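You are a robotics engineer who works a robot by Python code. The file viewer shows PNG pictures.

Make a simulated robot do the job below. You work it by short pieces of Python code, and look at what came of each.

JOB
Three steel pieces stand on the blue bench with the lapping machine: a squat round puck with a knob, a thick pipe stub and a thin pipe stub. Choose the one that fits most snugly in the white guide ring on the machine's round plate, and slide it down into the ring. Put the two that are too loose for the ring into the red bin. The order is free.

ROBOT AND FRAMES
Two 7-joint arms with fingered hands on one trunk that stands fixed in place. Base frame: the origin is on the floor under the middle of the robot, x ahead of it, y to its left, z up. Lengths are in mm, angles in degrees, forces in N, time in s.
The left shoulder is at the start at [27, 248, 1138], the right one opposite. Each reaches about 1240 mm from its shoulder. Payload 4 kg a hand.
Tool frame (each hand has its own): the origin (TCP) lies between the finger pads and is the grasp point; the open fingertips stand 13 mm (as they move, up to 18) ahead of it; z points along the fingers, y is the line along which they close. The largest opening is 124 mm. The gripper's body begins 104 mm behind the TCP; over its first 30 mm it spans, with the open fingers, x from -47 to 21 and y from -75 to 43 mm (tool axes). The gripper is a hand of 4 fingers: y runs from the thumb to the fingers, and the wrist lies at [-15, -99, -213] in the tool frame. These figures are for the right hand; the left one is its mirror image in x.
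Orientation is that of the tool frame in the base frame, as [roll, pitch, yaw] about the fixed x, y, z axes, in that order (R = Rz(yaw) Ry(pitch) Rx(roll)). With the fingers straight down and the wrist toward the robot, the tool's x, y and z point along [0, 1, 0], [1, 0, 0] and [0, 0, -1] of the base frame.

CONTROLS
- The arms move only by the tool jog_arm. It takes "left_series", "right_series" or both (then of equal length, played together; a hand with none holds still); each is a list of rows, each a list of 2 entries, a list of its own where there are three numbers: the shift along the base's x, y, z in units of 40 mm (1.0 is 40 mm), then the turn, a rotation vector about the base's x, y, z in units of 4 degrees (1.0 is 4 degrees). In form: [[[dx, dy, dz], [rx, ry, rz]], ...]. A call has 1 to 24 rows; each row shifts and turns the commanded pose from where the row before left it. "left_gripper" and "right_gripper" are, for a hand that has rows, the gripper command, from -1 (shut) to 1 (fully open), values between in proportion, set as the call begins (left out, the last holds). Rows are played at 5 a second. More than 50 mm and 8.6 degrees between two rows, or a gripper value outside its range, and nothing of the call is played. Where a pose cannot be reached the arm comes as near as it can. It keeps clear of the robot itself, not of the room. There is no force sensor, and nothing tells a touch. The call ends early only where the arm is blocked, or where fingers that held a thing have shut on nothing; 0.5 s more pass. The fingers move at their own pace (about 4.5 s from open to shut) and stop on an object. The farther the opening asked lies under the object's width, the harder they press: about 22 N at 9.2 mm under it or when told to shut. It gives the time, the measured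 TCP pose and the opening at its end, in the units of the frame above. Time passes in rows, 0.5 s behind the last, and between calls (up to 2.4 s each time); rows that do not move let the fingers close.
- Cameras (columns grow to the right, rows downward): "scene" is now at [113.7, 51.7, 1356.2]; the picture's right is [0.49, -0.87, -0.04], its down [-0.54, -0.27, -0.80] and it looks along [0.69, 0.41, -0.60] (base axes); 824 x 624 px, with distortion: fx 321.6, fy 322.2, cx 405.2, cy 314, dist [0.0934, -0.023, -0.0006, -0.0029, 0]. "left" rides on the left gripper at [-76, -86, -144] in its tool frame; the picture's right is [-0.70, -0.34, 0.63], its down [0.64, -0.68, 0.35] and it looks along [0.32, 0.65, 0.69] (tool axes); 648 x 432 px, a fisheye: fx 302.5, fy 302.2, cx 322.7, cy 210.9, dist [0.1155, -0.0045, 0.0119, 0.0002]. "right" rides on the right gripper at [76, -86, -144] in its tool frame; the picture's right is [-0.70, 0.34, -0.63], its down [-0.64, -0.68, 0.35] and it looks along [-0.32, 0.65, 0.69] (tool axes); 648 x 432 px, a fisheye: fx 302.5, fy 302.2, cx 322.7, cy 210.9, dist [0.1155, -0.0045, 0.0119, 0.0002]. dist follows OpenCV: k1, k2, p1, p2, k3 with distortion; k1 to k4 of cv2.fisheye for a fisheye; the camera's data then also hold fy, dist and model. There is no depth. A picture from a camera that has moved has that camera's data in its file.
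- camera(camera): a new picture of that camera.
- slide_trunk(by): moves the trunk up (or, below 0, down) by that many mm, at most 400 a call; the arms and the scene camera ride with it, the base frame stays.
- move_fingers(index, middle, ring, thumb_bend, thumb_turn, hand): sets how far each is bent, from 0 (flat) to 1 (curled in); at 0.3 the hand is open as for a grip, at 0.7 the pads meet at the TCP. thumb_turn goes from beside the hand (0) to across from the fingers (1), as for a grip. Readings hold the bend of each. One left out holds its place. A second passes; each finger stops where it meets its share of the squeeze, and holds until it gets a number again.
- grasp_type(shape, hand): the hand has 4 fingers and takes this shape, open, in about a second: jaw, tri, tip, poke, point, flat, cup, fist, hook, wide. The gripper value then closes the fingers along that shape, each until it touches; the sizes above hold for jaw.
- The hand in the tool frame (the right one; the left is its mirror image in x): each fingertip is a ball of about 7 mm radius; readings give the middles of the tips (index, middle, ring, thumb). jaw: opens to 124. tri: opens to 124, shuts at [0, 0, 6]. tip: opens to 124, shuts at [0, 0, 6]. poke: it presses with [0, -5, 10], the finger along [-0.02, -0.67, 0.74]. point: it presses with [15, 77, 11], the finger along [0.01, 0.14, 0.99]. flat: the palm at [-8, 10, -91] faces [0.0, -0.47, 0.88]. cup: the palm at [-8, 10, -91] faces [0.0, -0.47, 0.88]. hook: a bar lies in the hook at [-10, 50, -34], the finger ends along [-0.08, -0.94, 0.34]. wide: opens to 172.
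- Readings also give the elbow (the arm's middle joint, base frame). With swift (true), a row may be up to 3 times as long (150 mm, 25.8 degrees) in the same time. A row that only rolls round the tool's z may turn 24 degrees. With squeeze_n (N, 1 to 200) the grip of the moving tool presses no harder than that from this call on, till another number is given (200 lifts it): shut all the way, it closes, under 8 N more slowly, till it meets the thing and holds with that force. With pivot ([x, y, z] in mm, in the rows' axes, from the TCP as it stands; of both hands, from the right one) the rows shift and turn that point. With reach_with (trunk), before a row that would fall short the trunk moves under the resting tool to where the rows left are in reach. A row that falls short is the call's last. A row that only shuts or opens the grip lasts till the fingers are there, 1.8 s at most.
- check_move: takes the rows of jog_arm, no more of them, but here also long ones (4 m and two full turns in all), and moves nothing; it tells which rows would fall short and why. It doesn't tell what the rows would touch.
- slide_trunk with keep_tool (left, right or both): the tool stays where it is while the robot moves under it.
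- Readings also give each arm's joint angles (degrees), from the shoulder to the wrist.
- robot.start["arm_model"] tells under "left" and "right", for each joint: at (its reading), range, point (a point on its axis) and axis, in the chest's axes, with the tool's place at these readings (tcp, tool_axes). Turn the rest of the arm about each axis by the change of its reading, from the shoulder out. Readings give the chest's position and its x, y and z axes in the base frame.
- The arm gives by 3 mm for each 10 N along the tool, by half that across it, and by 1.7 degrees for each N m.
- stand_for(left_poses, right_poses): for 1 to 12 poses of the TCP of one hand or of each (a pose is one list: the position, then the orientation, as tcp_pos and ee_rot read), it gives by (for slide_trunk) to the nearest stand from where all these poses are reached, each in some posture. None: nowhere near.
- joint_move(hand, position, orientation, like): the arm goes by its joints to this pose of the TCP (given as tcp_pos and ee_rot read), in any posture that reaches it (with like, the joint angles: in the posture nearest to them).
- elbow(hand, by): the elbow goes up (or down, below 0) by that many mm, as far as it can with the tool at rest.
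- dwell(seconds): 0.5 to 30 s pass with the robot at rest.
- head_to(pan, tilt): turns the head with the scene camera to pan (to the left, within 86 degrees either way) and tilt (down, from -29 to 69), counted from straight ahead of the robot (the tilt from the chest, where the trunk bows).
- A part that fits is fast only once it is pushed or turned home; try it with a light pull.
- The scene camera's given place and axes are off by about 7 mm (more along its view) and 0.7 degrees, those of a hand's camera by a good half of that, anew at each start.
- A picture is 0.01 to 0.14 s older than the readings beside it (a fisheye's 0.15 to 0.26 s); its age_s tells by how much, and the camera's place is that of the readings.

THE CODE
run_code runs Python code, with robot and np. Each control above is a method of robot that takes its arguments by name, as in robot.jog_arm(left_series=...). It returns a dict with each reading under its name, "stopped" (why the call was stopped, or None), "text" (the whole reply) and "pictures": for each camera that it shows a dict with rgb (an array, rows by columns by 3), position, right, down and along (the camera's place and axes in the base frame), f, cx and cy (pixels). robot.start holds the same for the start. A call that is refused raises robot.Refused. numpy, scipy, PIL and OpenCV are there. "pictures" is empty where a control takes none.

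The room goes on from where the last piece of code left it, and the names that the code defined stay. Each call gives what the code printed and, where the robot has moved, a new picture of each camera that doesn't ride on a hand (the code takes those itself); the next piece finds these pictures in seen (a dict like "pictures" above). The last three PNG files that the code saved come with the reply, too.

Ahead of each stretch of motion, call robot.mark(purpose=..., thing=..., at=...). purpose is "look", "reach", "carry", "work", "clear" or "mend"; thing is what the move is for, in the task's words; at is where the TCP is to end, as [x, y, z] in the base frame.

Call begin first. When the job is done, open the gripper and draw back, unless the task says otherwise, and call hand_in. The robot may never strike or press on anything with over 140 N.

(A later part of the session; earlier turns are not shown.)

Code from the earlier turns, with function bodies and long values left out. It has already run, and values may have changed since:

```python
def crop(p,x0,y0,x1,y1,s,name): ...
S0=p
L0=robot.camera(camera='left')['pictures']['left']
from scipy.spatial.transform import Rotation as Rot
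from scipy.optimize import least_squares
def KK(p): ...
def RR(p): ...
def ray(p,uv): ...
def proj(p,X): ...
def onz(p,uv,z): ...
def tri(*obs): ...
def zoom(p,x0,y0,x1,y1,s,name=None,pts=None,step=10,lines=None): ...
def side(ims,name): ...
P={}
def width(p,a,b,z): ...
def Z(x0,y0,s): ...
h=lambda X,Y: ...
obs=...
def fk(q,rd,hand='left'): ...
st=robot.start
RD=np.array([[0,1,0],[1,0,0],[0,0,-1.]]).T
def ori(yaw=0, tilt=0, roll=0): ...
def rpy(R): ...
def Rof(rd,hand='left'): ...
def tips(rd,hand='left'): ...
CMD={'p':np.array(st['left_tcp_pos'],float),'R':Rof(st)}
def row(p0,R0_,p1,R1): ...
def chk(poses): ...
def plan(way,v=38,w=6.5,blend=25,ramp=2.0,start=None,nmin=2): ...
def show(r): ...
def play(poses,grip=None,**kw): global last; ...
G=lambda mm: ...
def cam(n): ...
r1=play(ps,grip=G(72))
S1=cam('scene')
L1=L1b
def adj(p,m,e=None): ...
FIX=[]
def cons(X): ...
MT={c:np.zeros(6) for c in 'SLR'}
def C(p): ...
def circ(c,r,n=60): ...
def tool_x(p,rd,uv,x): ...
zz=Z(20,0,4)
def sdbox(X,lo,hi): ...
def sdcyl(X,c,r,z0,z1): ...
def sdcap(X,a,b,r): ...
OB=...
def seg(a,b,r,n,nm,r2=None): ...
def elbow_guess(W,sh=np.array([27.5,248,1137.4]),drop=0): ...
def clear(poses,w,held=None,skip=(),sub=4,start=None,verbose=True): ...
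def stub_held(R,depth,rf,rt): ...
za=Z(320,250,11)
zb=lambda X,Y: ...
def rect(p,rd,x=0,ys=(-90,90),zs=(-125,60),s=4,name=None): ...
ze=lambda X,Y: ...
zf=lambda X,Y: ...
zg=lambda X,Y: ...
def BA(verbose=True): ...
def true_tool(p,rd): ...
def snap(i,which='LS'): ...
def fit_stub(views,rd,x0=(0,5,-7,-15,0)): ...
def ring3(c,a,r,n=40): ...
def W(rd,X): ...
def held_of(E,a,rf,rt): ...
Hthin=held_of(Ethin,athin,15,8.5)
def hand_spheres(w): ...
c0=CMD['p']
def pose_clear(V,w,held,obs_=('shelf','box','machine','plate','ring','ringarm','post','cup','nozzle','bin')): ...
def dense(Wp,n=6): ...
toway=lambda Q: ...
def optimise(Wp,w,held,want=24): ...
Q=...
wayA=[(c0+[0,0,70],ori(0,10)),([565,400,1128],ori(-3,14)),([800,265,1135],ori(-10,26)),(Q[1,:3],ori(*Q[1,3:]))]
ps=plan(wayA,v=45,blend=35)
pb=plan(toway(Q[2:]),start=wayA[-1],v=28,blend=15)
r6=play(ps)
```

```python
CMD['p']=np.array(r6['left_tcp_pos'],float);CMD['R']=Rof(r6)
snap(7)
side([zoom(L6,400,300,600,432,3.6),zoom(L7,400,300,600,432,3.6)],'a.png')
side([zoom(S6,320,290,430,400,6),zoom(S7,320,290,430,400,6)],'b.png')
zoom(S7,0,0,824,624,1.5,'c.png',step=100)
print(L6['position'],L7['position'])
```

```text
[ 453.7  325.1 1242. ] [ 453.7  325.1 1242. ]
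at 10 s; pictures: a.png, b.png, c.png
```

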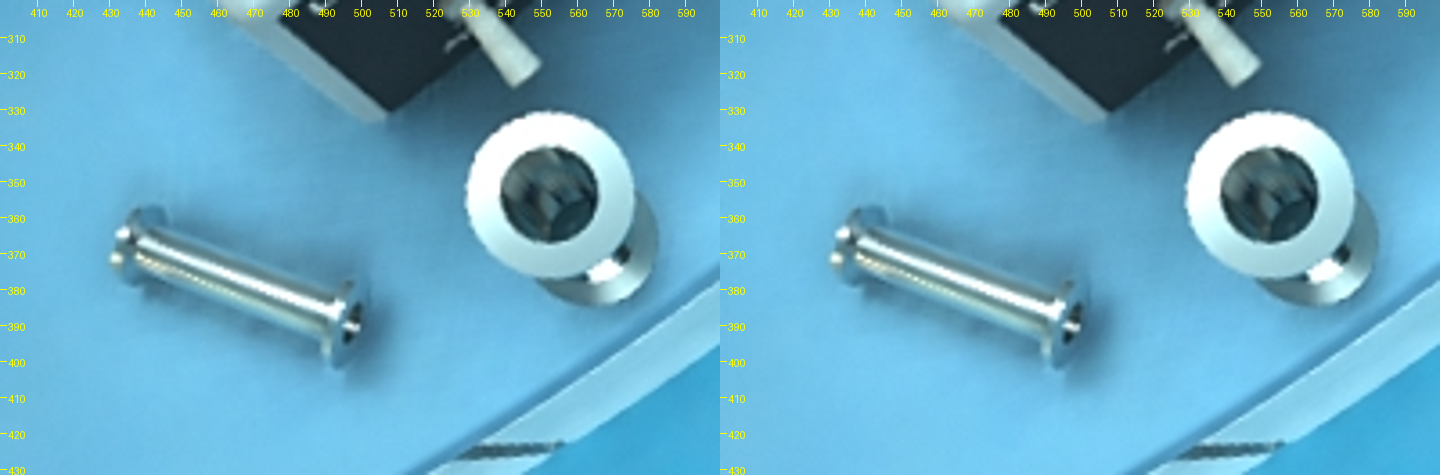

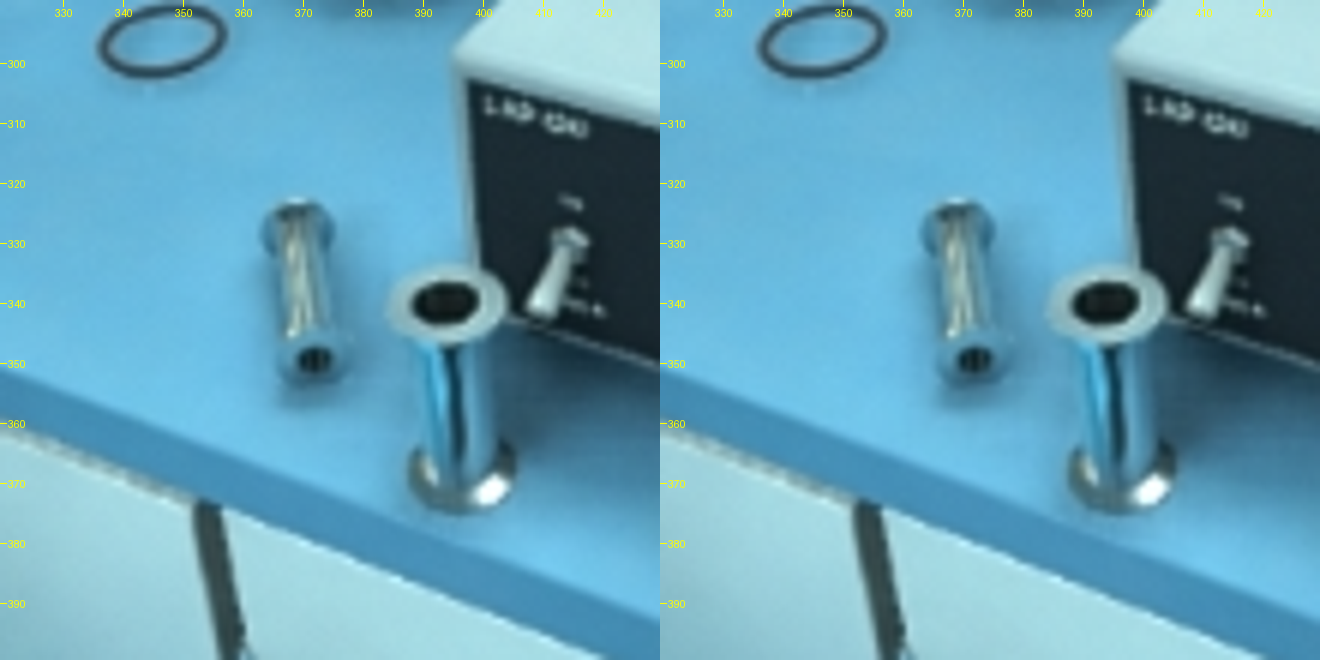

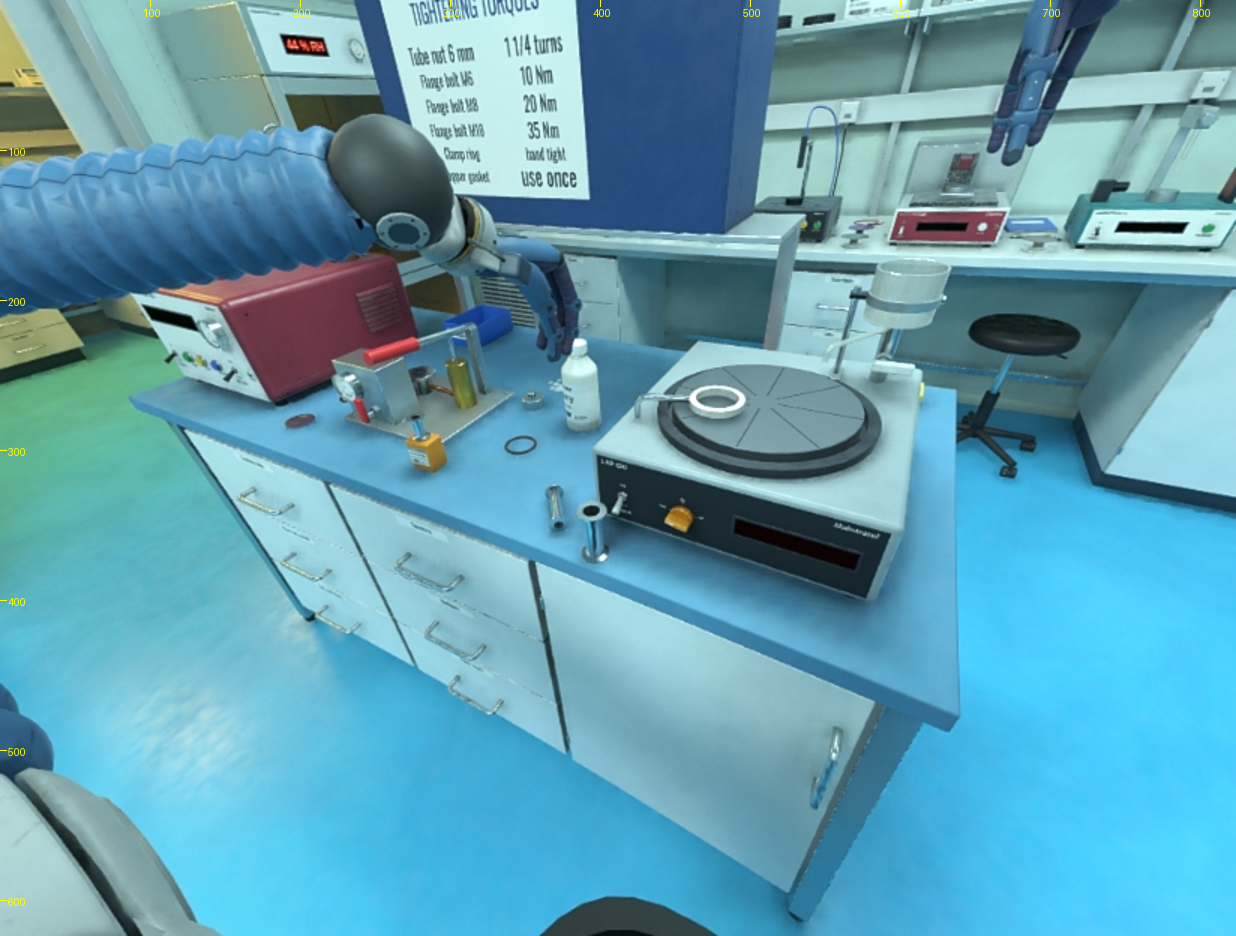

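```python
print(L6['age_s'],S6['age_s'],L7['age_s'],S7['age_s'])
side([zoom(L7,420,345,510,410,9),zoom(S7,355,315,390,360,13)],'a.png')
side([zoom(S7,345,165,395,245,10,pts=proj(C(S7),tips(r6))),zoom(L7,255,170,375,315,6,pts=proj(C(L7),tips(r6)))],'b.png')
side([zoom(L7,430,60,540,170,7),zoom(L7,270,295,365,385,7)],'c.png')
```

```text
0.183 0.043 0.183 0.043
at 10 s; pictures: a.png, b.png, c.png
```

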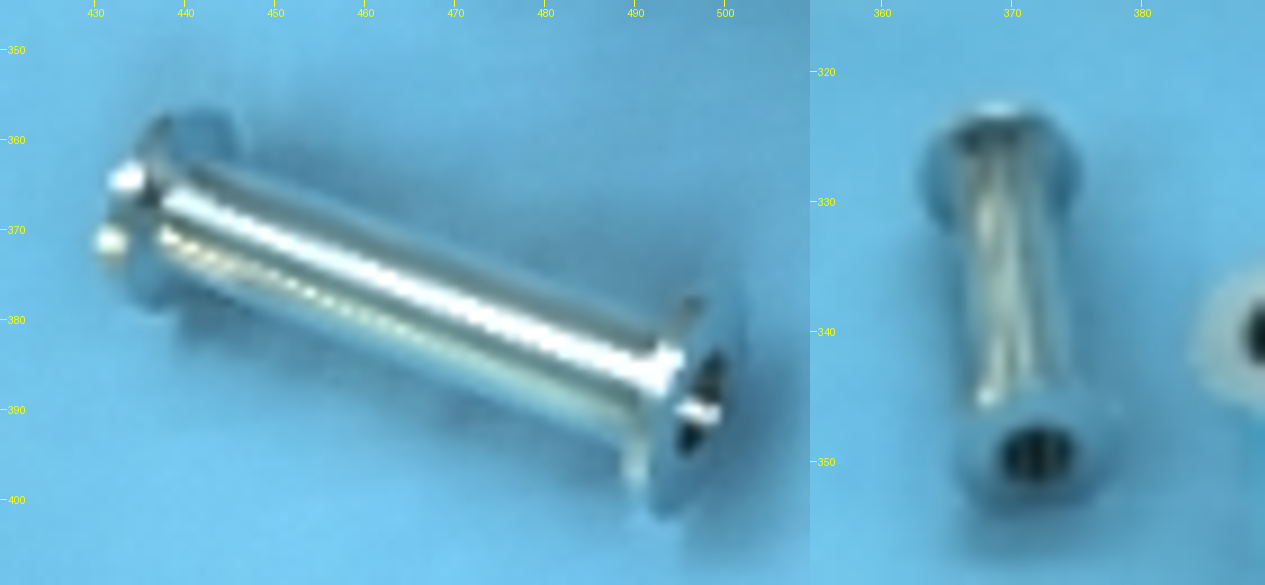

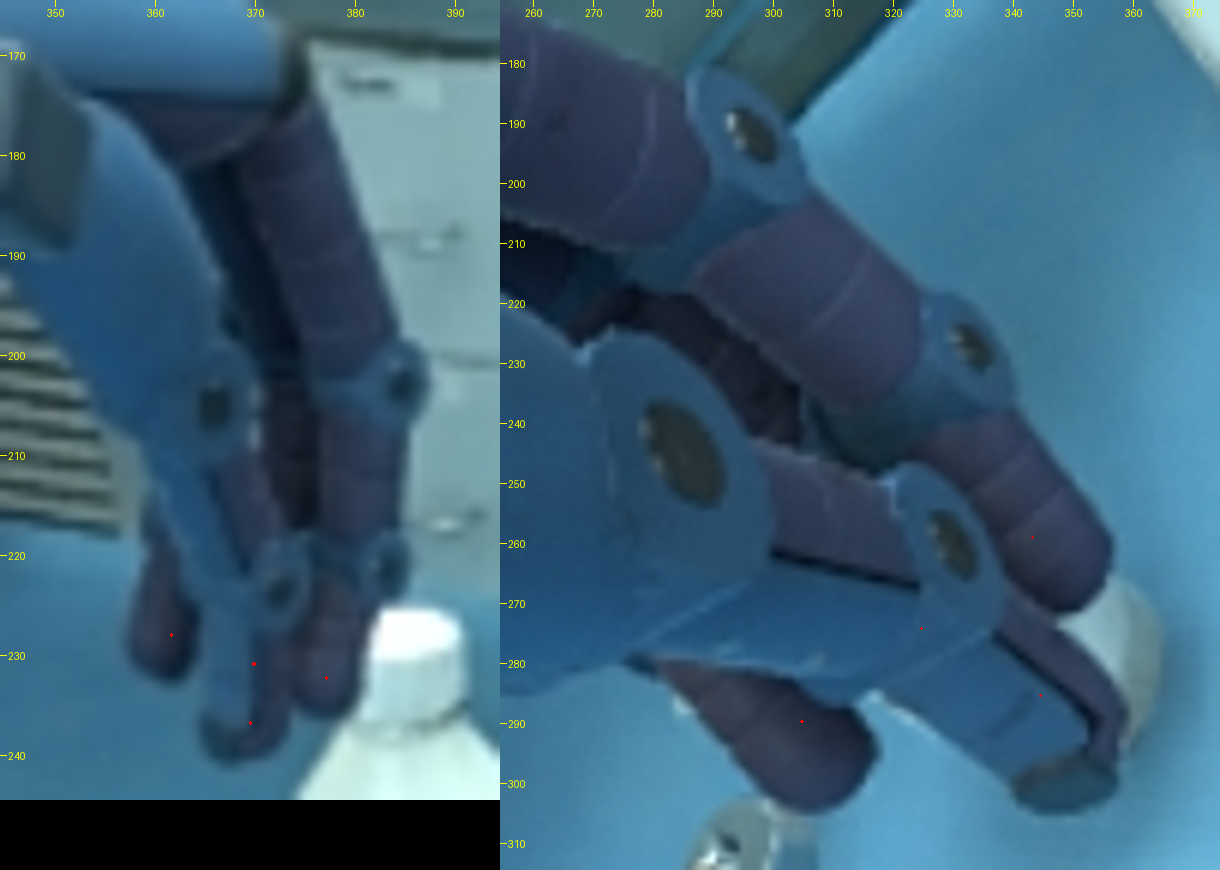

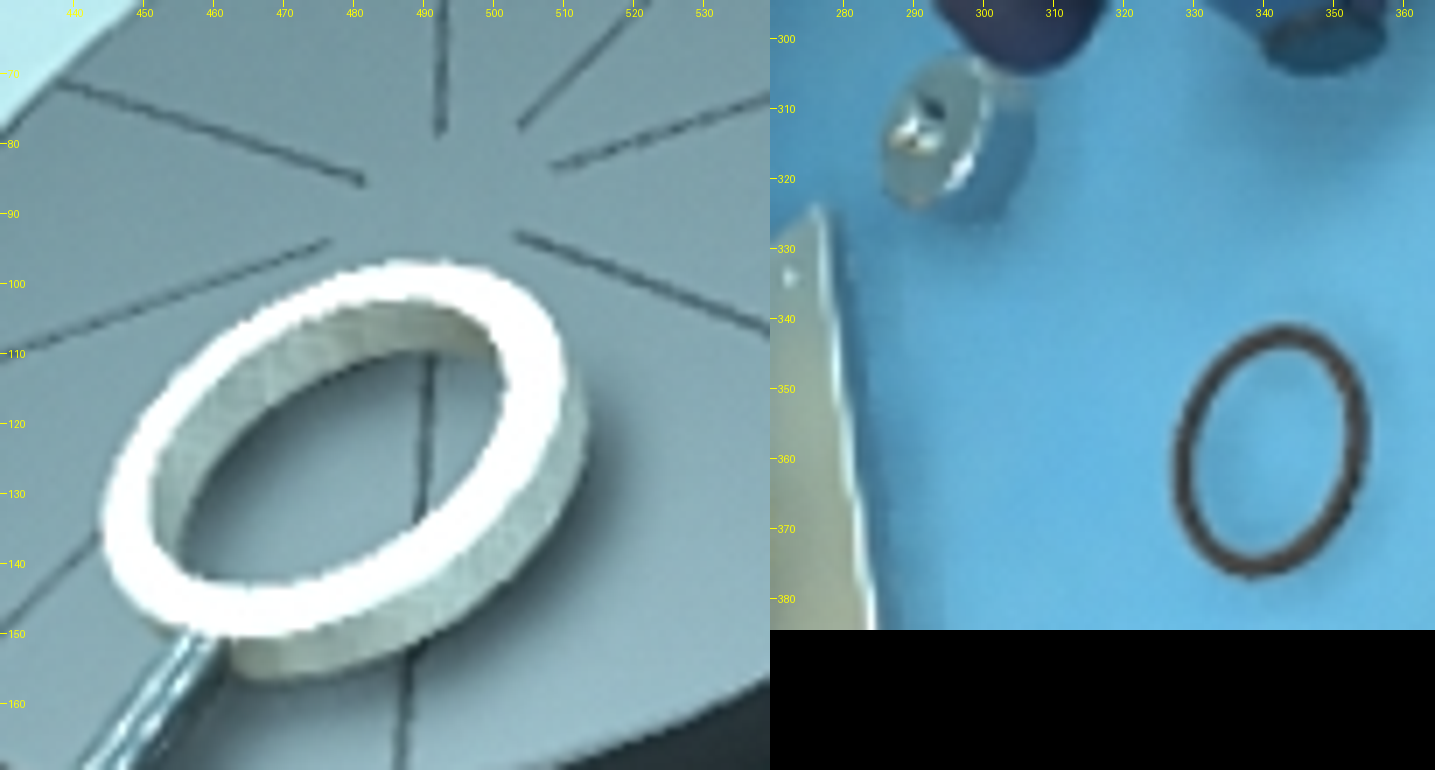

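```python
c7,s7=C(L7),C(S7)
for a,b in [((497.2,389.3),(371.9,349.4)),((438,367.7),(369.1,327.8))]:
    print(tri((c7,a),(s7,b)),onz(c7,a,866.5),onz(s7,b,866.5))
print('thick',proj(c7,P['thick_top']),proj(s7,P['thick_top']),'oring',proj(c7,P['oring']),proj(s7,P['oring']),'ring',proj(c7,P['ring']))
zh=Z(345,165,10);zi=lambda X,Y:Z(255,170,6)(X-500,Y)
for n_,a,b in [('tMCP',(213,405),(685,452)),('tIP',(282,587),(952,545)),('tnail',(220,738),(1066,785)),('iPIP',(402,381),(752,136)),('iDIP',(388,568),(970,347)),('itip',(328,686),(1060,560))]:
    X,e=tri((s7,zh(*a)),(c7,zi(*b)));print(n_,(X-r6['left_tcp_pos'])@Rof(r6),e)
for n_,a,b in [('tMCP',(304,494),(906,588)),('tIP',(323,682),(1151,727)),('tnail',(220,822),(1240,955)),('iPIP',(588,275),(805,84)),('iDIP',(595,424),(958,203)),('itip',(545,525),(1024,342))]:
    X,e=tri((C(S1),za(*a)),(adj(L1,MT['L']),zb(*b)));print(n_,(X-r1['left_tcp_pos'])@Rof(r1),e)
for a,b in zip([(533,425),(541,579),(871,446),(914,545)],[(620,665),(745,745),(548,322),(608,357)]):
    X,e=tri((C(S0),zz(*a)),(adj(L0,MT['L']),h(*b)));print((X-st['left_tcp_pos'])@Rof(st),e)
print('bench edge',onz(s7,(330,355.7),851),onz(s7,(400,385.5),851))
```

```text
(array([541.4, 400.8, 864.7]), [0.6, 0.6]) [540.7 401.  866.5] [540.3 399.1 866.5]
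(array([602.9, 450.6, 865. ]), [1.3, 1.3]) [601.6 451.1 866.5] [602.2 448.4 866.5]
thick [550.8 351.9] [393.5 339.9] oring [341.2 357.8] [346.7 296.5] ring [474.5 121.8]
tMCP [-19.1  -9.8 -64.2] [0.7, 0.7]
tIP [-14.1  -1.7 -23.7] [1.1, 1.1]
tnail [ -1.8 -15.7   0.4] [0.9, 0.9]
iPIP [-21.3  36.1 -41.4] [0.7, 0.7]
iDIP [-19.1  22.2 -13. ] [0.4, 0.4]
itip [-10.4   6.7   3.4] [0.9, 0.9]
tMCP [-13.9 -20.9 -55.7] [0.1, 0.1]
tIP [-11.7 -28.9 -17.4] [0.6, 0.6]
tnail [  0.2 -51.3   1.2] [0.2, 0.2]
iPIP [-17.9  61.5 -44.9] [0.3, 0.3]
iDIP [-17.1  54.6 -14.8] [0.3, 0.3]
itip [-6.8 44.8  6.5] [0.1, 0.1]
[-14.5 -45.7 -62. ] [0.5, 0.5]
[ -9.5 -60.7 -24. ] [0.6, 0.6]
[-19.9  61.4 -49.6] [0.6, 0.6]
[-17.9  67.7 -18.4] [0.7, 0.7]
bench edge [495.2 484.9 851. ] [488.6 298.3 851. ]
at 10 s; pictures: none, as the robot has not moved
```

```python
def play(poses,grip=None,**kw):
    global last
    p,R=CMD['p'],CMD['R'];rows=[]
    for q,Q in poses: rows.append(row(p,R,q,Q));p,R=np.array(q,float),Q
    assert len(rows)<=24,len(rows)
    if grip is not None: kw['left_gripper']=float(grip)
    r=robot.jog_arm(left_series=rows,**kw);CMD['p'],CMD['R']=p,R;last=r;show(r)
    if r['stopped']: CMD['p']=np.array(r['left_tcp_pos'],float);CMD['R']=Rof(r)
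    return r
def hand_spheres(w):
    y=w/2+7;S=[(np.array([15,-99,-213.]),51,'wrist')]+seg([15,-72,-177],[15,-56,-156],36,3,'flange')+[(np.array([-79,-92,-151.]),19,'cam')]+seg([-79,-92,-151],[-15,-60,-165],9,4,'cam')
    yp=min(34+.38*w,62);yd=min(19+.5*w,68)
    for x0,x1,z in [(-12,-8,5),(11,9,5),(35,25,0)]:
        S+=seg([x0*.6+4,-40,-130],[x0,28,-90],15,5,'palm',13)+seg([x0,28,-90],[(x0+x1)/2,yp,-48+z],10,4,'fing')+seg([(x0+x1)/2,yp,-48+z],[x1,yd,-19+z],9,3,'fing',8)+seg([x1,yd,-19+z],[x1,y,z],8,3,'fing',7)
    S+=seg([-6,-18,-108],[-3,-10-.25*w,-57],19,4,'thumb',13)+seg([-3,-10-.25*w,-57],[0,-y-2,6],12,6,'thumb',9)
    return S
OB['thick']=lambda X:sdcyl(X,P['thick_top'],20,850,932)
YT=-50.7
ps=plan([([571,428,1040],ori(-42,6)),([569,428,955],ori(YT,3))],v=38,w=7.5,blend=25);print(len(ps));_=clear(ps,38)
_=clear([([570,424,868],ori(YT,3))],38,start=ps[-1]);print(chk(ps)['text'])
robot.mark(purpose='mend',thing='thin pipe stub',at=[570,424,868])
r8=play(ps,grip=G(38),squeeze_n=200)
snap(8)
zoom(L8,0,0,648,432,2,'a.png',step=50)
zoom(S8,240,200,440,400,5,'b.png',step=20)
```

```text
10
{'machine': (17.5, 'fing', 9)} reach 557
{'machine': (10.0, 'fing', 0), 'switch': (53.5, 'fing', 0), 'thick': (54.0, 'fing', 0)} reach 558
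every row is in reach
left fingertips at the last pose, as now bent (base frame): [[567.0, 415.0, 951.0], [580.0, 426.0, 951.0], [590.0, 439.0, 956.0], [566.0, 430.0, 949.0]]
t 12.8 stopped None tcp [570.6, 426.0, 956.2] rot [176.8, -0.1, 39.3] cmd [569. 428. 955.] [177.   -0.   39.3] w 39.1
 tips [[-7.6, 26.1, 4.9], [9.4, 25.4, 6.2], [24.9, 27.3, 0.2], [0.1, -27.2, 6.7]] bend [0.58, 0.57, 0.58, 0.57, 1.0] 
 q [-22.2, 97.2, 26.8, 122.0, 108.4, -48.0, -21.2] elbow [91.7, 763.0, 1193.1] chest [-9.0, 3.5, 1138.0]
at 13 s; pictures: scene, a.png, b.png
```

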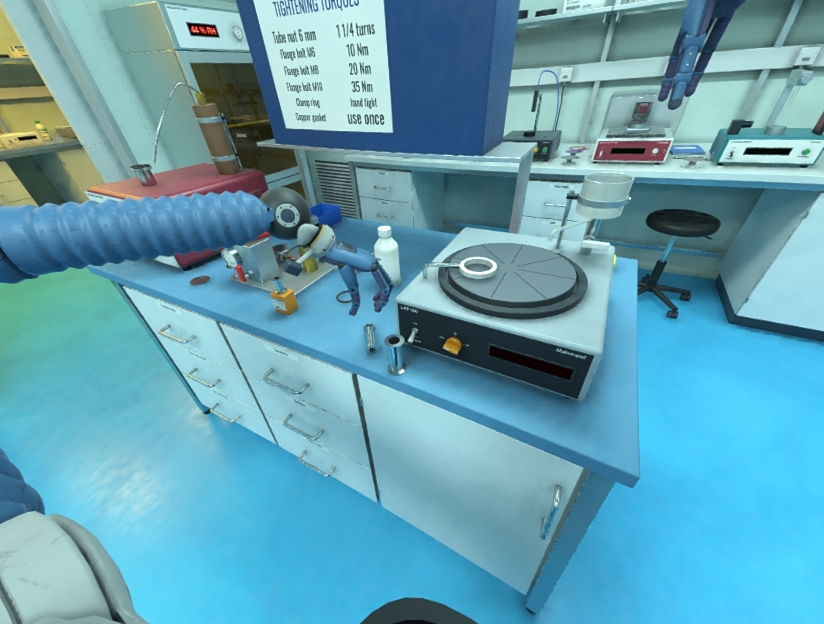

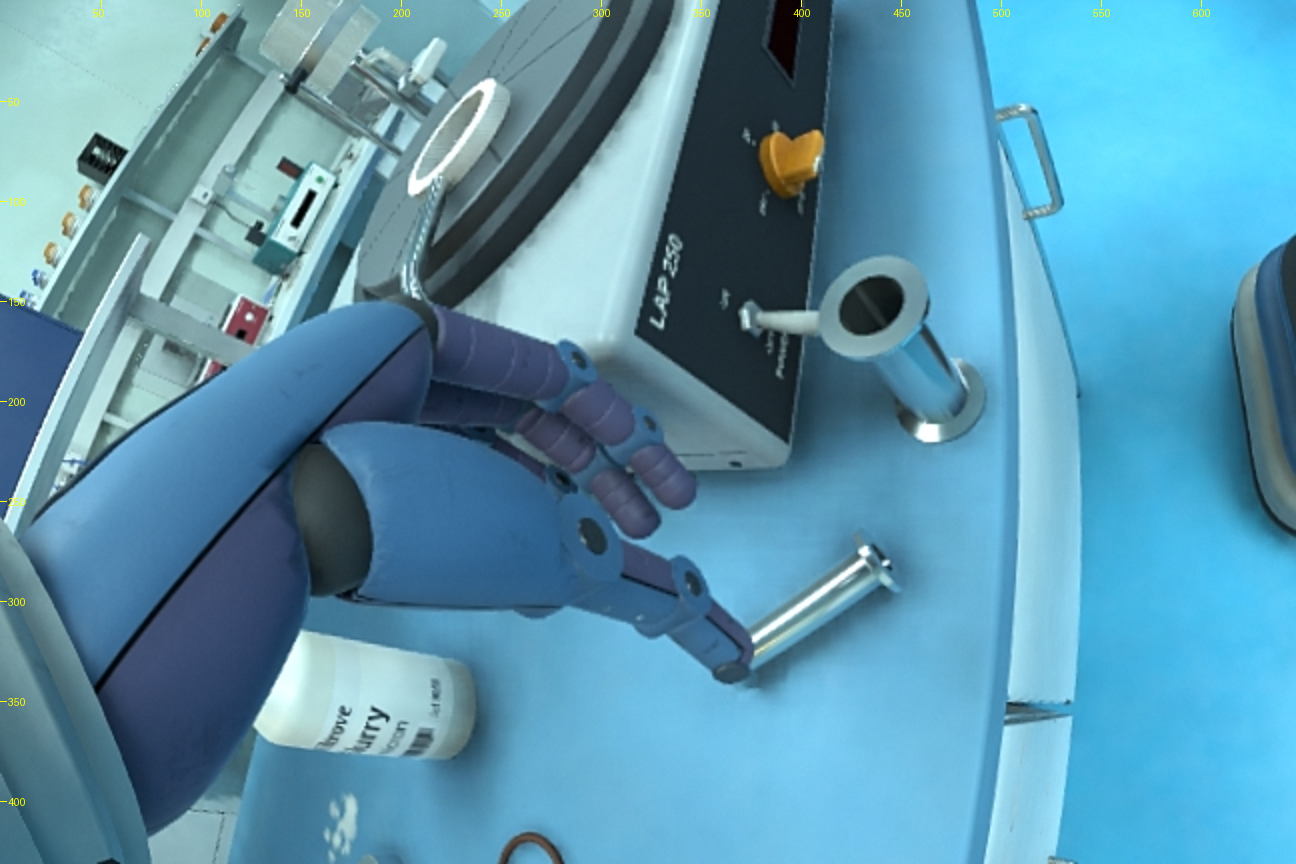

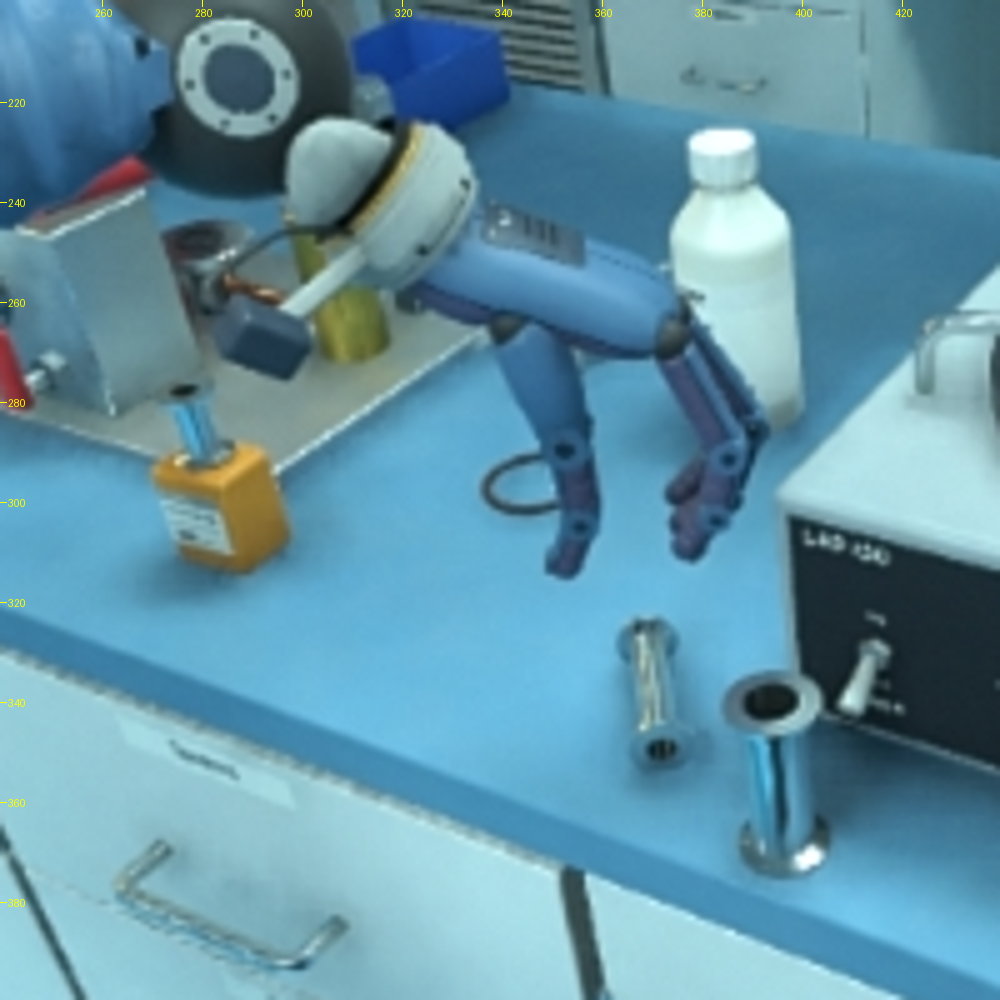

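```python
c8=C(L8)
ks=['thick_top','thick_bot','switch_base','panel_tl','panel_bl','disp_bl','disp_tl','ring','post_top','shelf_front','plate_c']
zoom(L8,300,0,510,230,5.5,'a.png',pts=proj(c8,[P[k] for k in ks]))
side([zoom(L8,290,200,470,360,5,pts=proj(c8,[[541,400.5,866],[602,450.5,866],*tips(r8)])),zoom(L8,190,10,280,110,6,lines=[proj(c8,circ(P['ring'],r)) for r in (29,38)])],'b.png')
side([rect(C(S8),r8,x=-4,ys=(-130,90),zs=(-220,40),s=4),zoom(S8,340,270,400,325,10,pts=proj(C(S8),tips(r8)))],'c.png')
```

```text
at 13 s; pictures: a.png, b.png, c.png
```

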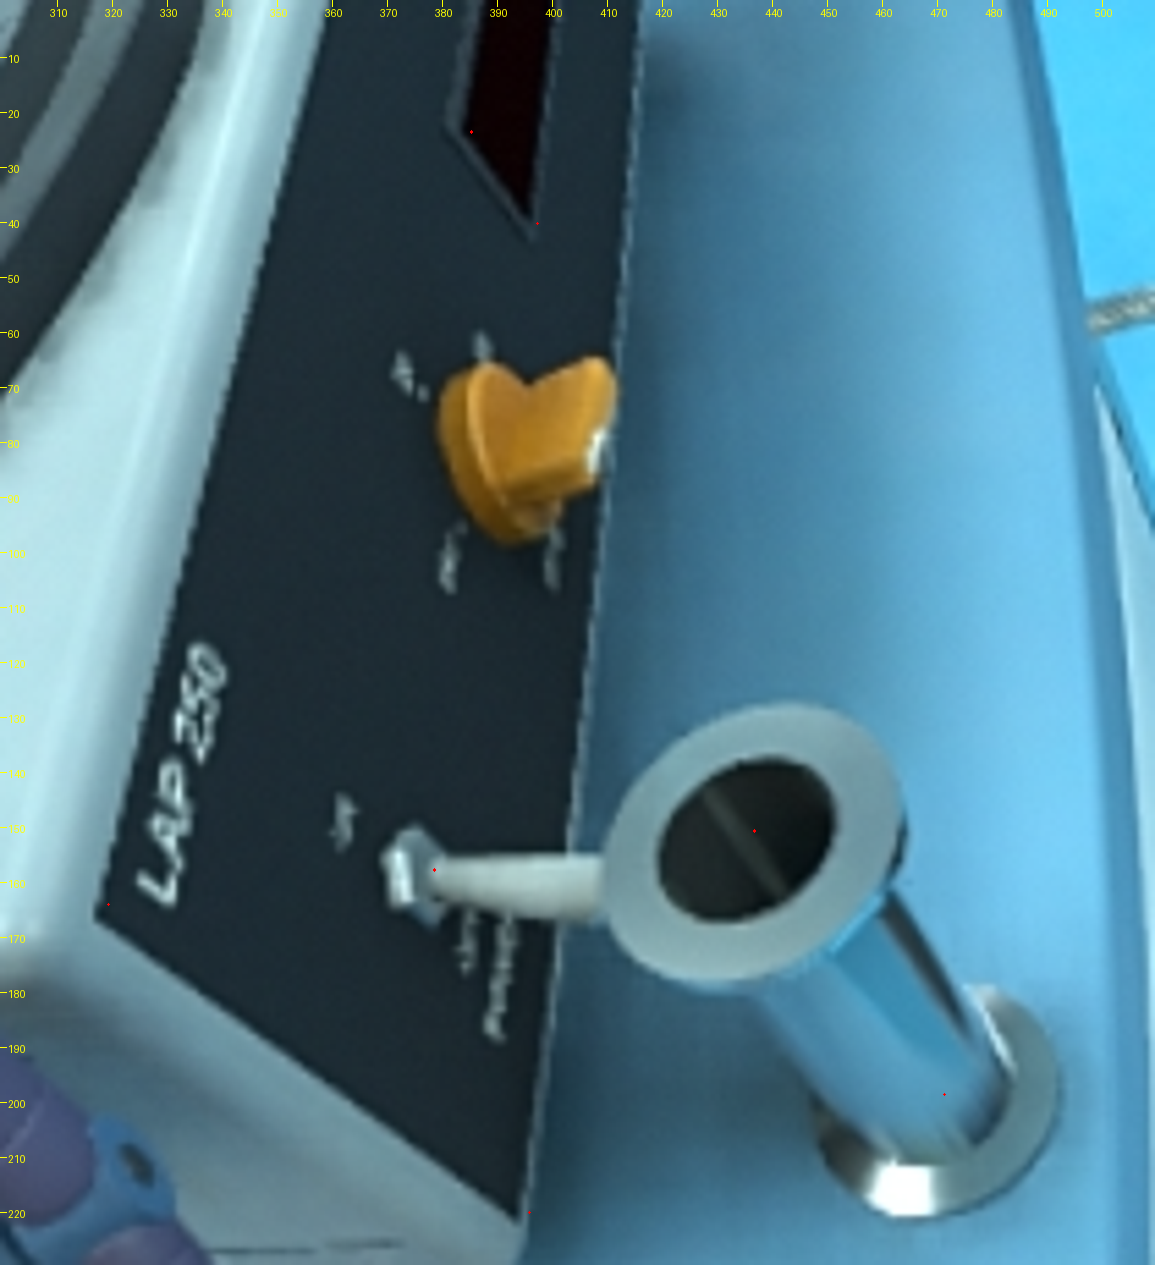

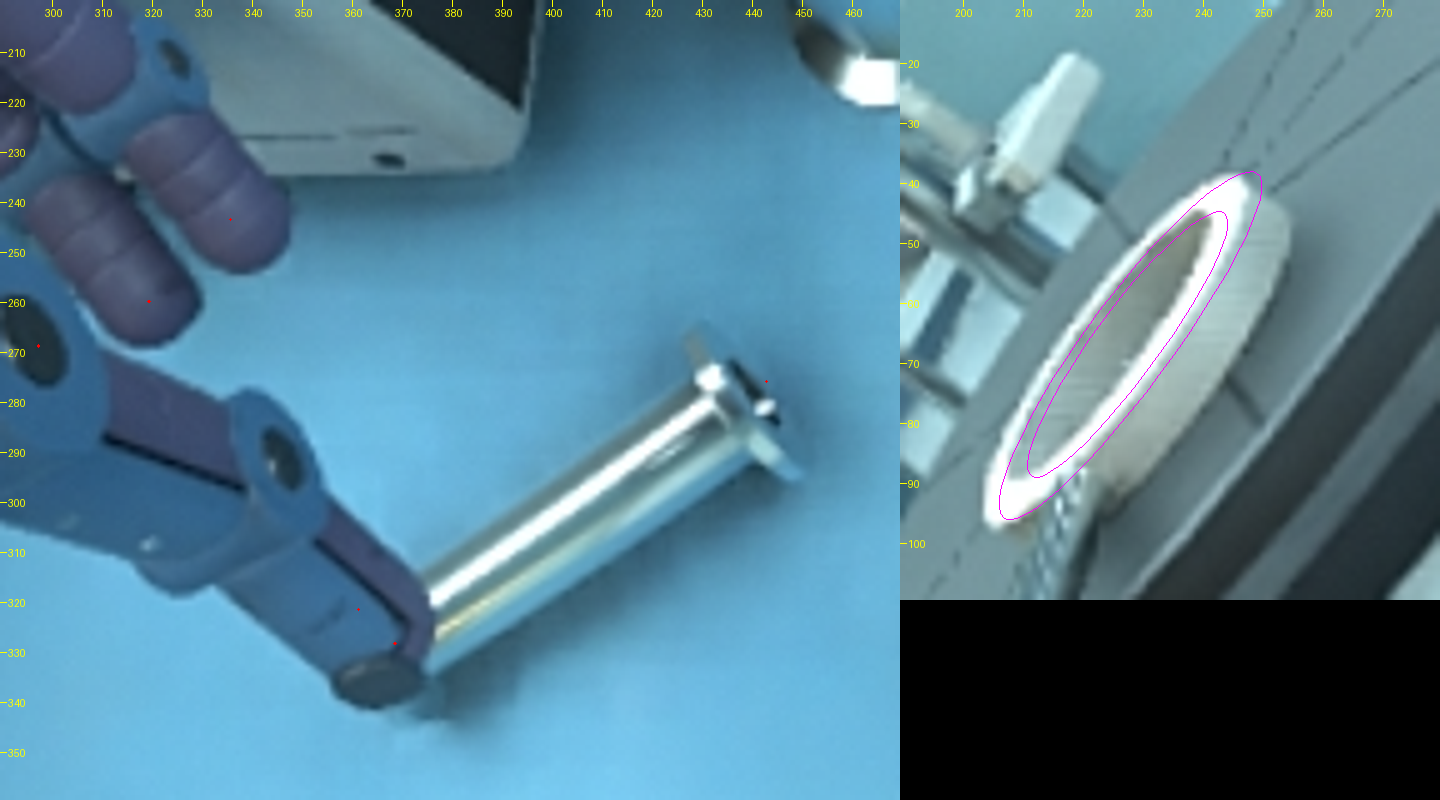

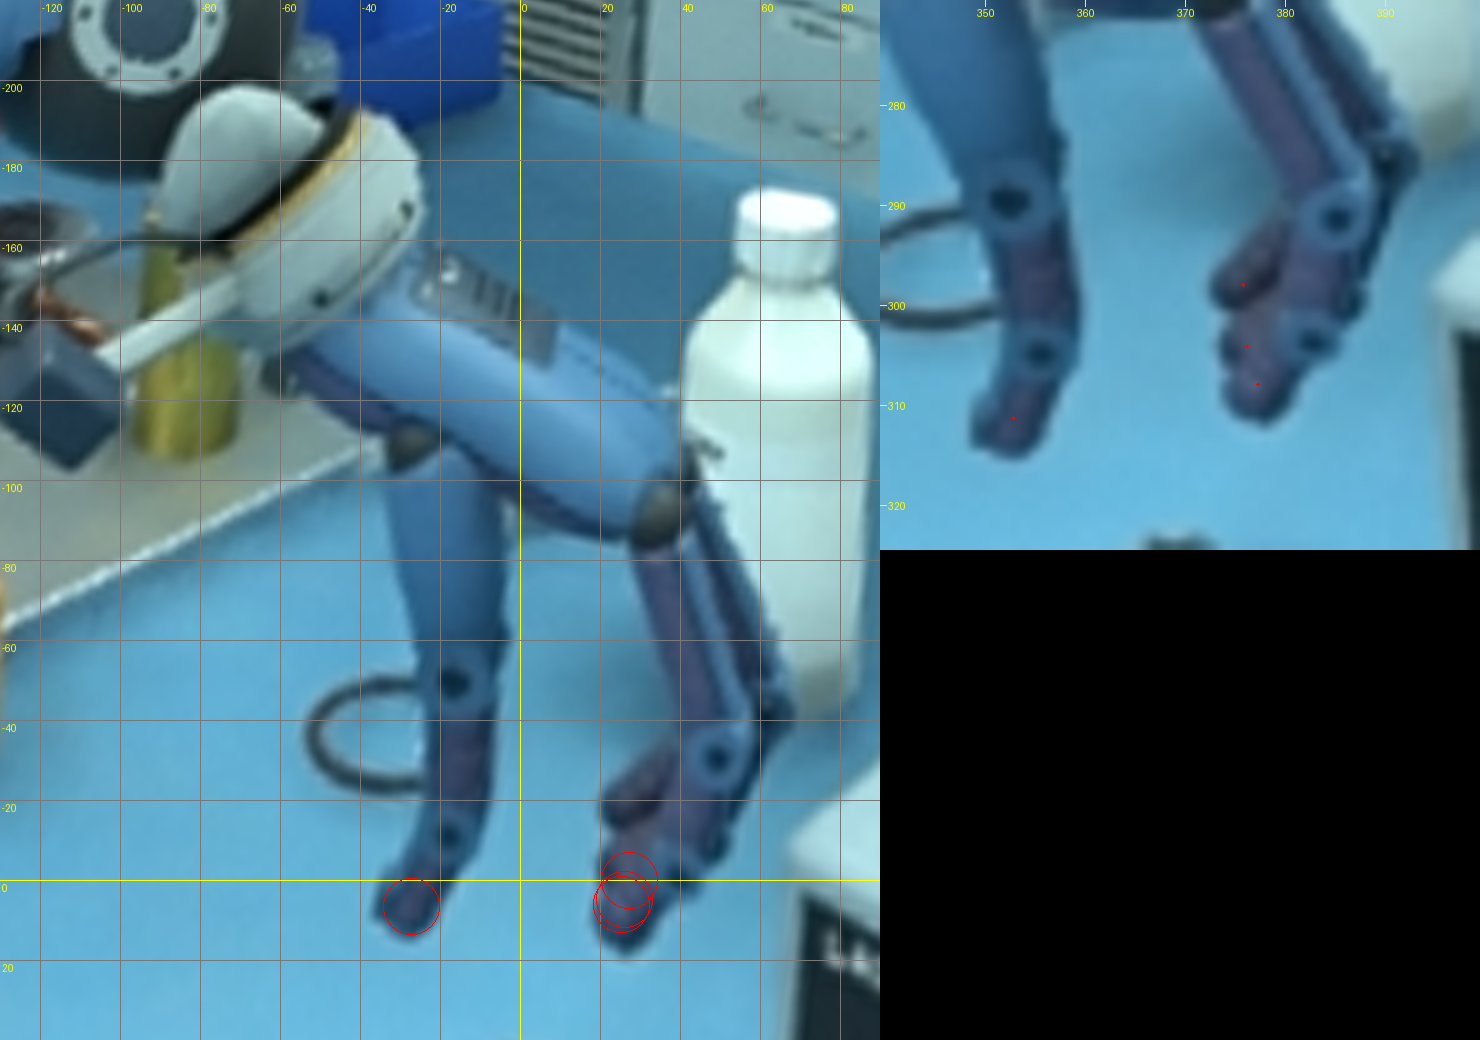

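```python
z8=Z(300,0,5.5);z9=Z(290,200,5);z10=lambda X,Y:Z(340,270,10)(X-880,Y);z7=Z(430,60,7);z7b=lambda X,Y:Z(270,295,7)(X-770,Y);z7c=Z(400,300,3.6)
obs['thick_top']+=[(L8,z8(746,839)),(L7,z7c(550,194))];obs['thick_bot'].append((L8,z8(935,1101)))
obs['panel_tl'].append((L8,z8(95,916)));obs['panel_bl']+=[(L8,z8(521,1224)),(L7,z7c(391,112))];obs['disp_bl'].append((L8,z8(528,220)));obs['disp_tl'].append((L8,z8(462,133)))
obs['lie_a']=[(L7,(497.2,389.3)),(S7,(371.9,349.4)),(L8,z9(756,392))]
obs['oring'].append((L7,z7b(1271,451)));obs['pump_corner'].append((L7,z7b(818,203)))
obs['plate_c'].append((L7,z7(438,205)))
def fit_circle(p,pts_uv,z,r=None):
    X=onz(C(p),pts_uv,z)[:,:2];s=least_squares(lambda v:np.hypot(*(X-v[:2]).T)-v[2],np.r_[X.mean(0),20],loss='soft_l1');return np.r_[s.x[:2],z],s.x[2],np.std(s.fun)
def ring_edges(p,thr=235):
    g_=p['rgb'].astype(np.float32).min(2);q=C(p);inner=[];outer=[]
    from scipy.ndimage import map_coordinates
    rs=np.linspace(20,48,113)
    for a in np.linspace(0,2*np.pi,72,endpoint=False):
        X=P['ring']+np.c_[rs*np.cos(a),rs*np.sin(a),0*rs];uv=proj(q,X);v=map_coordinates(g_,uv.T[::-1],order=1);w_=np.where(v>thr)[0]
        if len(w_)>15 and w_[-1]-w_[0]==len(w_)-1 and w_[0]>0 and w_[-1]<112: inner.append(uv[w_[0]]);outer.append(uv[w_[-1]])
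    return inner,outer
for p_ in (L0,L7,L8):
    i_,o_=ring_edges(p_);a=fit_circle(p_,i_,P['ring'][2]);b=fit_circle(p_,o_,P['ring'][2]);print(p_['name'],len(i_),a,b,proj(C(p_),(a[0]+b[0])/2))
    if p_ is not L0: obs['ring'].append((p_,tuple(proj(C(p_),(a[0]+b[0])/2))))
FIX+=[(S8,tips(r8)[0],z10(1257,390),.7),(S8,tips(r8)[3],z10(1012,426),.7),(L8,tips(r8)[0],z9(238,222),2),(L8,tips(r8)[1],z9(150,298),2)]
obs['thick_top'].append((S8,Z(240,200,5)(771,703)));obs['thick_top'].append((S7,Z(320-110,290,6)(1106,303)))
cons0=cons
def cons(X): return cons0(X)+[(X['lie_a'][2]-14-X['thick_bot'][2])/.7]
BA()
tp,tR=true_tool(L8,r8);print(tp,rpy(tR))
print(onz(C(L8),[z9(715,417),z9(435,632)],P['lie_a'][2]),onz(C(L7),(438,367.7),P['lie_a'][2]))
```

```text
L0 72 (array([ 718.6,  228.7, 1026.4]), np.float64(30.425364769625535), np.float64(0.35228859110714456)) (array([ 717.6,  229.5, 1026.4]), np.float64(37.04678705597094), np.float64(0.4011240499748178)) [502.3  38.8]
L7 72 (array([ 716.4,  228.8, 1026.4]), np.float64(30.327863879774608), np.float64(0.2667362945610162)) (array([ 715.3,  229.1, 1026.4]), np.float64(37.04419452574012), np.float64(0.30075489068530215)) [475.4 122.4]
L8 51 (array([ 727.3,  223.4, 1026.4]), np.float64(31.37592155582468), np.float64(0.6561477366787344)) (array([ 725.6,  225. , 1026.4]), np.float64(38.022235212198915), np.float64(0.7334205011485494)) [224.3  67.1]
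cost 23.404875865665005 145 {'S': [-0.32, -1.19, 6.85, -0.67, 0.09, -0.86], 'L': [-0.41, -3.07, 1.71, 0.04, -0.04, 0.01], 'R': [3.07, -0.08, 2.64, 0.09, -0.4, 0.03]}
{'S0': [0.27, 0.3, -0.27, -0.01, -0.02, -0.04], 'L0': [-0.3, 0.13, 0.26, -0.03, -0.01, -0.01], 'R0': [0.03, -0.5, 0.02, 0.04, 0.01, 0.02], 'L7': [0.8, 0.26, 0.28, 0.02, 0.03, -0.02], 'L1': [-0.61, 0.09, 0.07, 0.01, 0.01, -0.02], 'L2': [0.45, -0.03, 0.24, 0.0, 0.02, 0.01], 'L8': [-0.57, -0.46, -0.7, -0.04, -0.04, 0.05], 'S8': [0.01, 0.03, 0.03, -0.0, 0.0, -0.0], 'S7': [-0.06, 0.15, 0.04, -0.02, 0.0, -0.01], 'S1': [0.0, -0.0, -0.0, 0.0, 0.0, -0.0], 'S2': [-0.0, -0.0, -0.0, -0.0, 0.0, 0.0]}
fix [('L0', [-0.3, -0.2]), ('L0', [-0.6, -0.5]), ('L1', [1.0, -0.0]), ('L1', [1.0, 0.2]), ('L2', [0.4, -1.1]), ('L2', [-0.5, 0.3]), ('R0', [1.3, -0.9]), ('R0', [-1.0, -0.2]), ('S0', [0.2, 0.7]), ('S0', [0.5, -0.1]), ('S0', [0.6, 0.0]), ('S1', [-0.1, 0.4]), ('S1', [-0.0, 0.0]), ('S2', [-0.2, 0.4]), ('S2', [-0.4, 0.1]), ('S8', [0.1, -0.3]), ('S8', [0.1, -0.5]), ('L8', [-1.2, -0.2]), ('L8', [-0.1, 1.2])]
mach_back_left [1001.4  358.8  986.2] +- [5.1 3.4 4.9] [0.8, 0.6, 0.2]
post_top [ 937.8  103.3 1122.4] +- [2.9 1.4 2.5] [0.5, 0.1]
post_base [937.7 103.  985.5] +- [3.  1.5 3.2] [0.7, 0.1]
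nozzle [ 825.9  113.8 1055.1] +- [3.  1.8 3.7] [0.0, 0.0]
cup_top [ 924.5   45.9 1156.1] +- [4.  2.1 4.4] [1.3, 0.7]
bench_corner [1246.9  -98.8  849.8] +- [5.  2.8 2.1] [0.7, 0.7]
shelf_front [1042.3  244.4 1164.6] +- [4.3 2.4 2.7] [0.4, 0.2]
shelf_back [1239.3  245.9 1164.3] +- [8.6 3.5 3.1] [0.4, 0.1]
plate_c [ 759.6  174.  1011. ] +- [2.5 1.2 2. ] [0.1, 0.2, 0.2]
switch_tip [563.  314.4 906.2] +- [2.6 1.2 3.8] [0.4, 0.8, 0.5]
switch_base [585.8 314.5 917.2] +- [1.8 0.9 2.2] [0.2, 0.7, 0.4]
pump_corner [868.6 735.3 862.4] +- [4.3 3.5 4. ] [0.3, 0.2, 0.3]
brass_top [776.3 790.6 963.8] +- [7.9 7.  7. ] [0.7, 0.5]
gauge_top [590.1 711.1 951.2] +- [1.8 2.  1.9] [0.3, 0.2, 0.1]
sheet_br [1046.3  613.1 1211.7] +- [4.2 2.3 1.7] [0.2, 0.1, 0.1]
thin_top [541.6 426.7 930.9] +- [1.2 0.9 1.4] [0.2, 0.1, 0.0, 0.1]
thick_top [527.  329.5 930.8] +- [1.1 0.8 1.3] [0.1, 0.1, 0.2, 0.1, 0.5, 0.0, 0.2]
ring [ 718.5  229.6 1026. ] +- [1.9 1.  1.4] [0.3, 0.2, 0.2, 0.2]
puck [846.4 670.1 877.4] +- [4.6 2.9 4.3] [0.4, 0.3]
thin_bot [541.6 426.7 851.6] +- [1.2 0.9 1.6] [0.4, 0.4, 0.2, 0.2]
thick_bot [527.1 329.5 851.7] +- [1.2 0.8 1.5] [0.1, 0.5, 0.4, 0.4]
oring [710.  600.6 851.9] +- [2.  1.6 2. ] [0.3, 0.1, 0.3]
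cap [ 828.4  526.4 1023.6] +- [5.7 2.8 2.9] [0.6, 0.5, 0.6]
panel_tl [588.7 354.3 977. ] +- [1.3 0.8 1.3] [0.5, 0.3, 0.4, 0.1]
panel_bl [588.7 354.1 872.3] +- [1.3 0.8 1.8] [0.9, 0.2, 0.2, 0.4]
disp_bl [586.9 154.1 912.8] +- [1.5 1.1 1.6] [0.2, 0.7, 0.7, 0.5]
disp_tl [586.8 154.1 937.6] +- [1.5 1.1 1.5] [0.2, 0.4, 0.2, 0.2]
green [2423.3  393.7  927.3] +- [42.7  6.4  8.1] [0.0, 0.0]
yellow [2428.6  446.8  926.5] +- [44.   7.2  8.3] [0.0, 0.0]
lie_a [542.8 401.6 865.5] +- [1.2 0.8 1.6] [0.4, 0.3, 0.2]
[569.9 425.5 955.4] [176.9  -0.1  39.3]
[[549.  405.9 865.5]
 [594.1 446.2 865.5]] [604.2 451.9 865.5]
at 13 s; pictures: none, as the robot has not moved
```

```python
CMD['p']=tp.copy()
Rg=ori(-50,-2);cen=np.array([573.1,427.0,865.5]);g=cen-Rg@[3,2.4,0];g[2]=866.3;print(g)
ps=plan([(g,Rg)],v=26);_=clear(ps,39)
r9=play(ps)
snap(9)
side([zoom(S9,330,290,410,375,9,pts=proj(C(S9),tips(r9))),zoom(L9,250,170,420,370,4.2,pts=proj(C(L9),[P['lie_a'],cen,*tips(r9)]))],'a.png')
```

```text
[569.3 426.9 866.3]
{'machine': (10.0, 'fing', 5), 'switch': (53.1, 'fing', 4), 'thick': (54.3, 'fing', 4)} reach 561
t 14.2 stopped None tcp [566.9, 428.4, 866.1] rot [-178.1, -0.1, 39.8] cmd [569.3 426.9 866.3] [-178.    0.   40.] w 39.1
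 tips [[-7.6, 26.1, 4.9], [9.4, 25.4, 6.2], [24.9, 27.3, 0.2], [0.1, -27.2, 6.7]] bend [0.58, 0.57, 0.58, 0.57, 1.0] 
 q [-29.3, 101.9, 22.0, 121.6, 103.5, -40.3, -19.9] elbow [121.9, 754.4, 1215.5] chest [-7.2, 3.2, 1138.1]
at 14 s; pictures: scene, a.png
```

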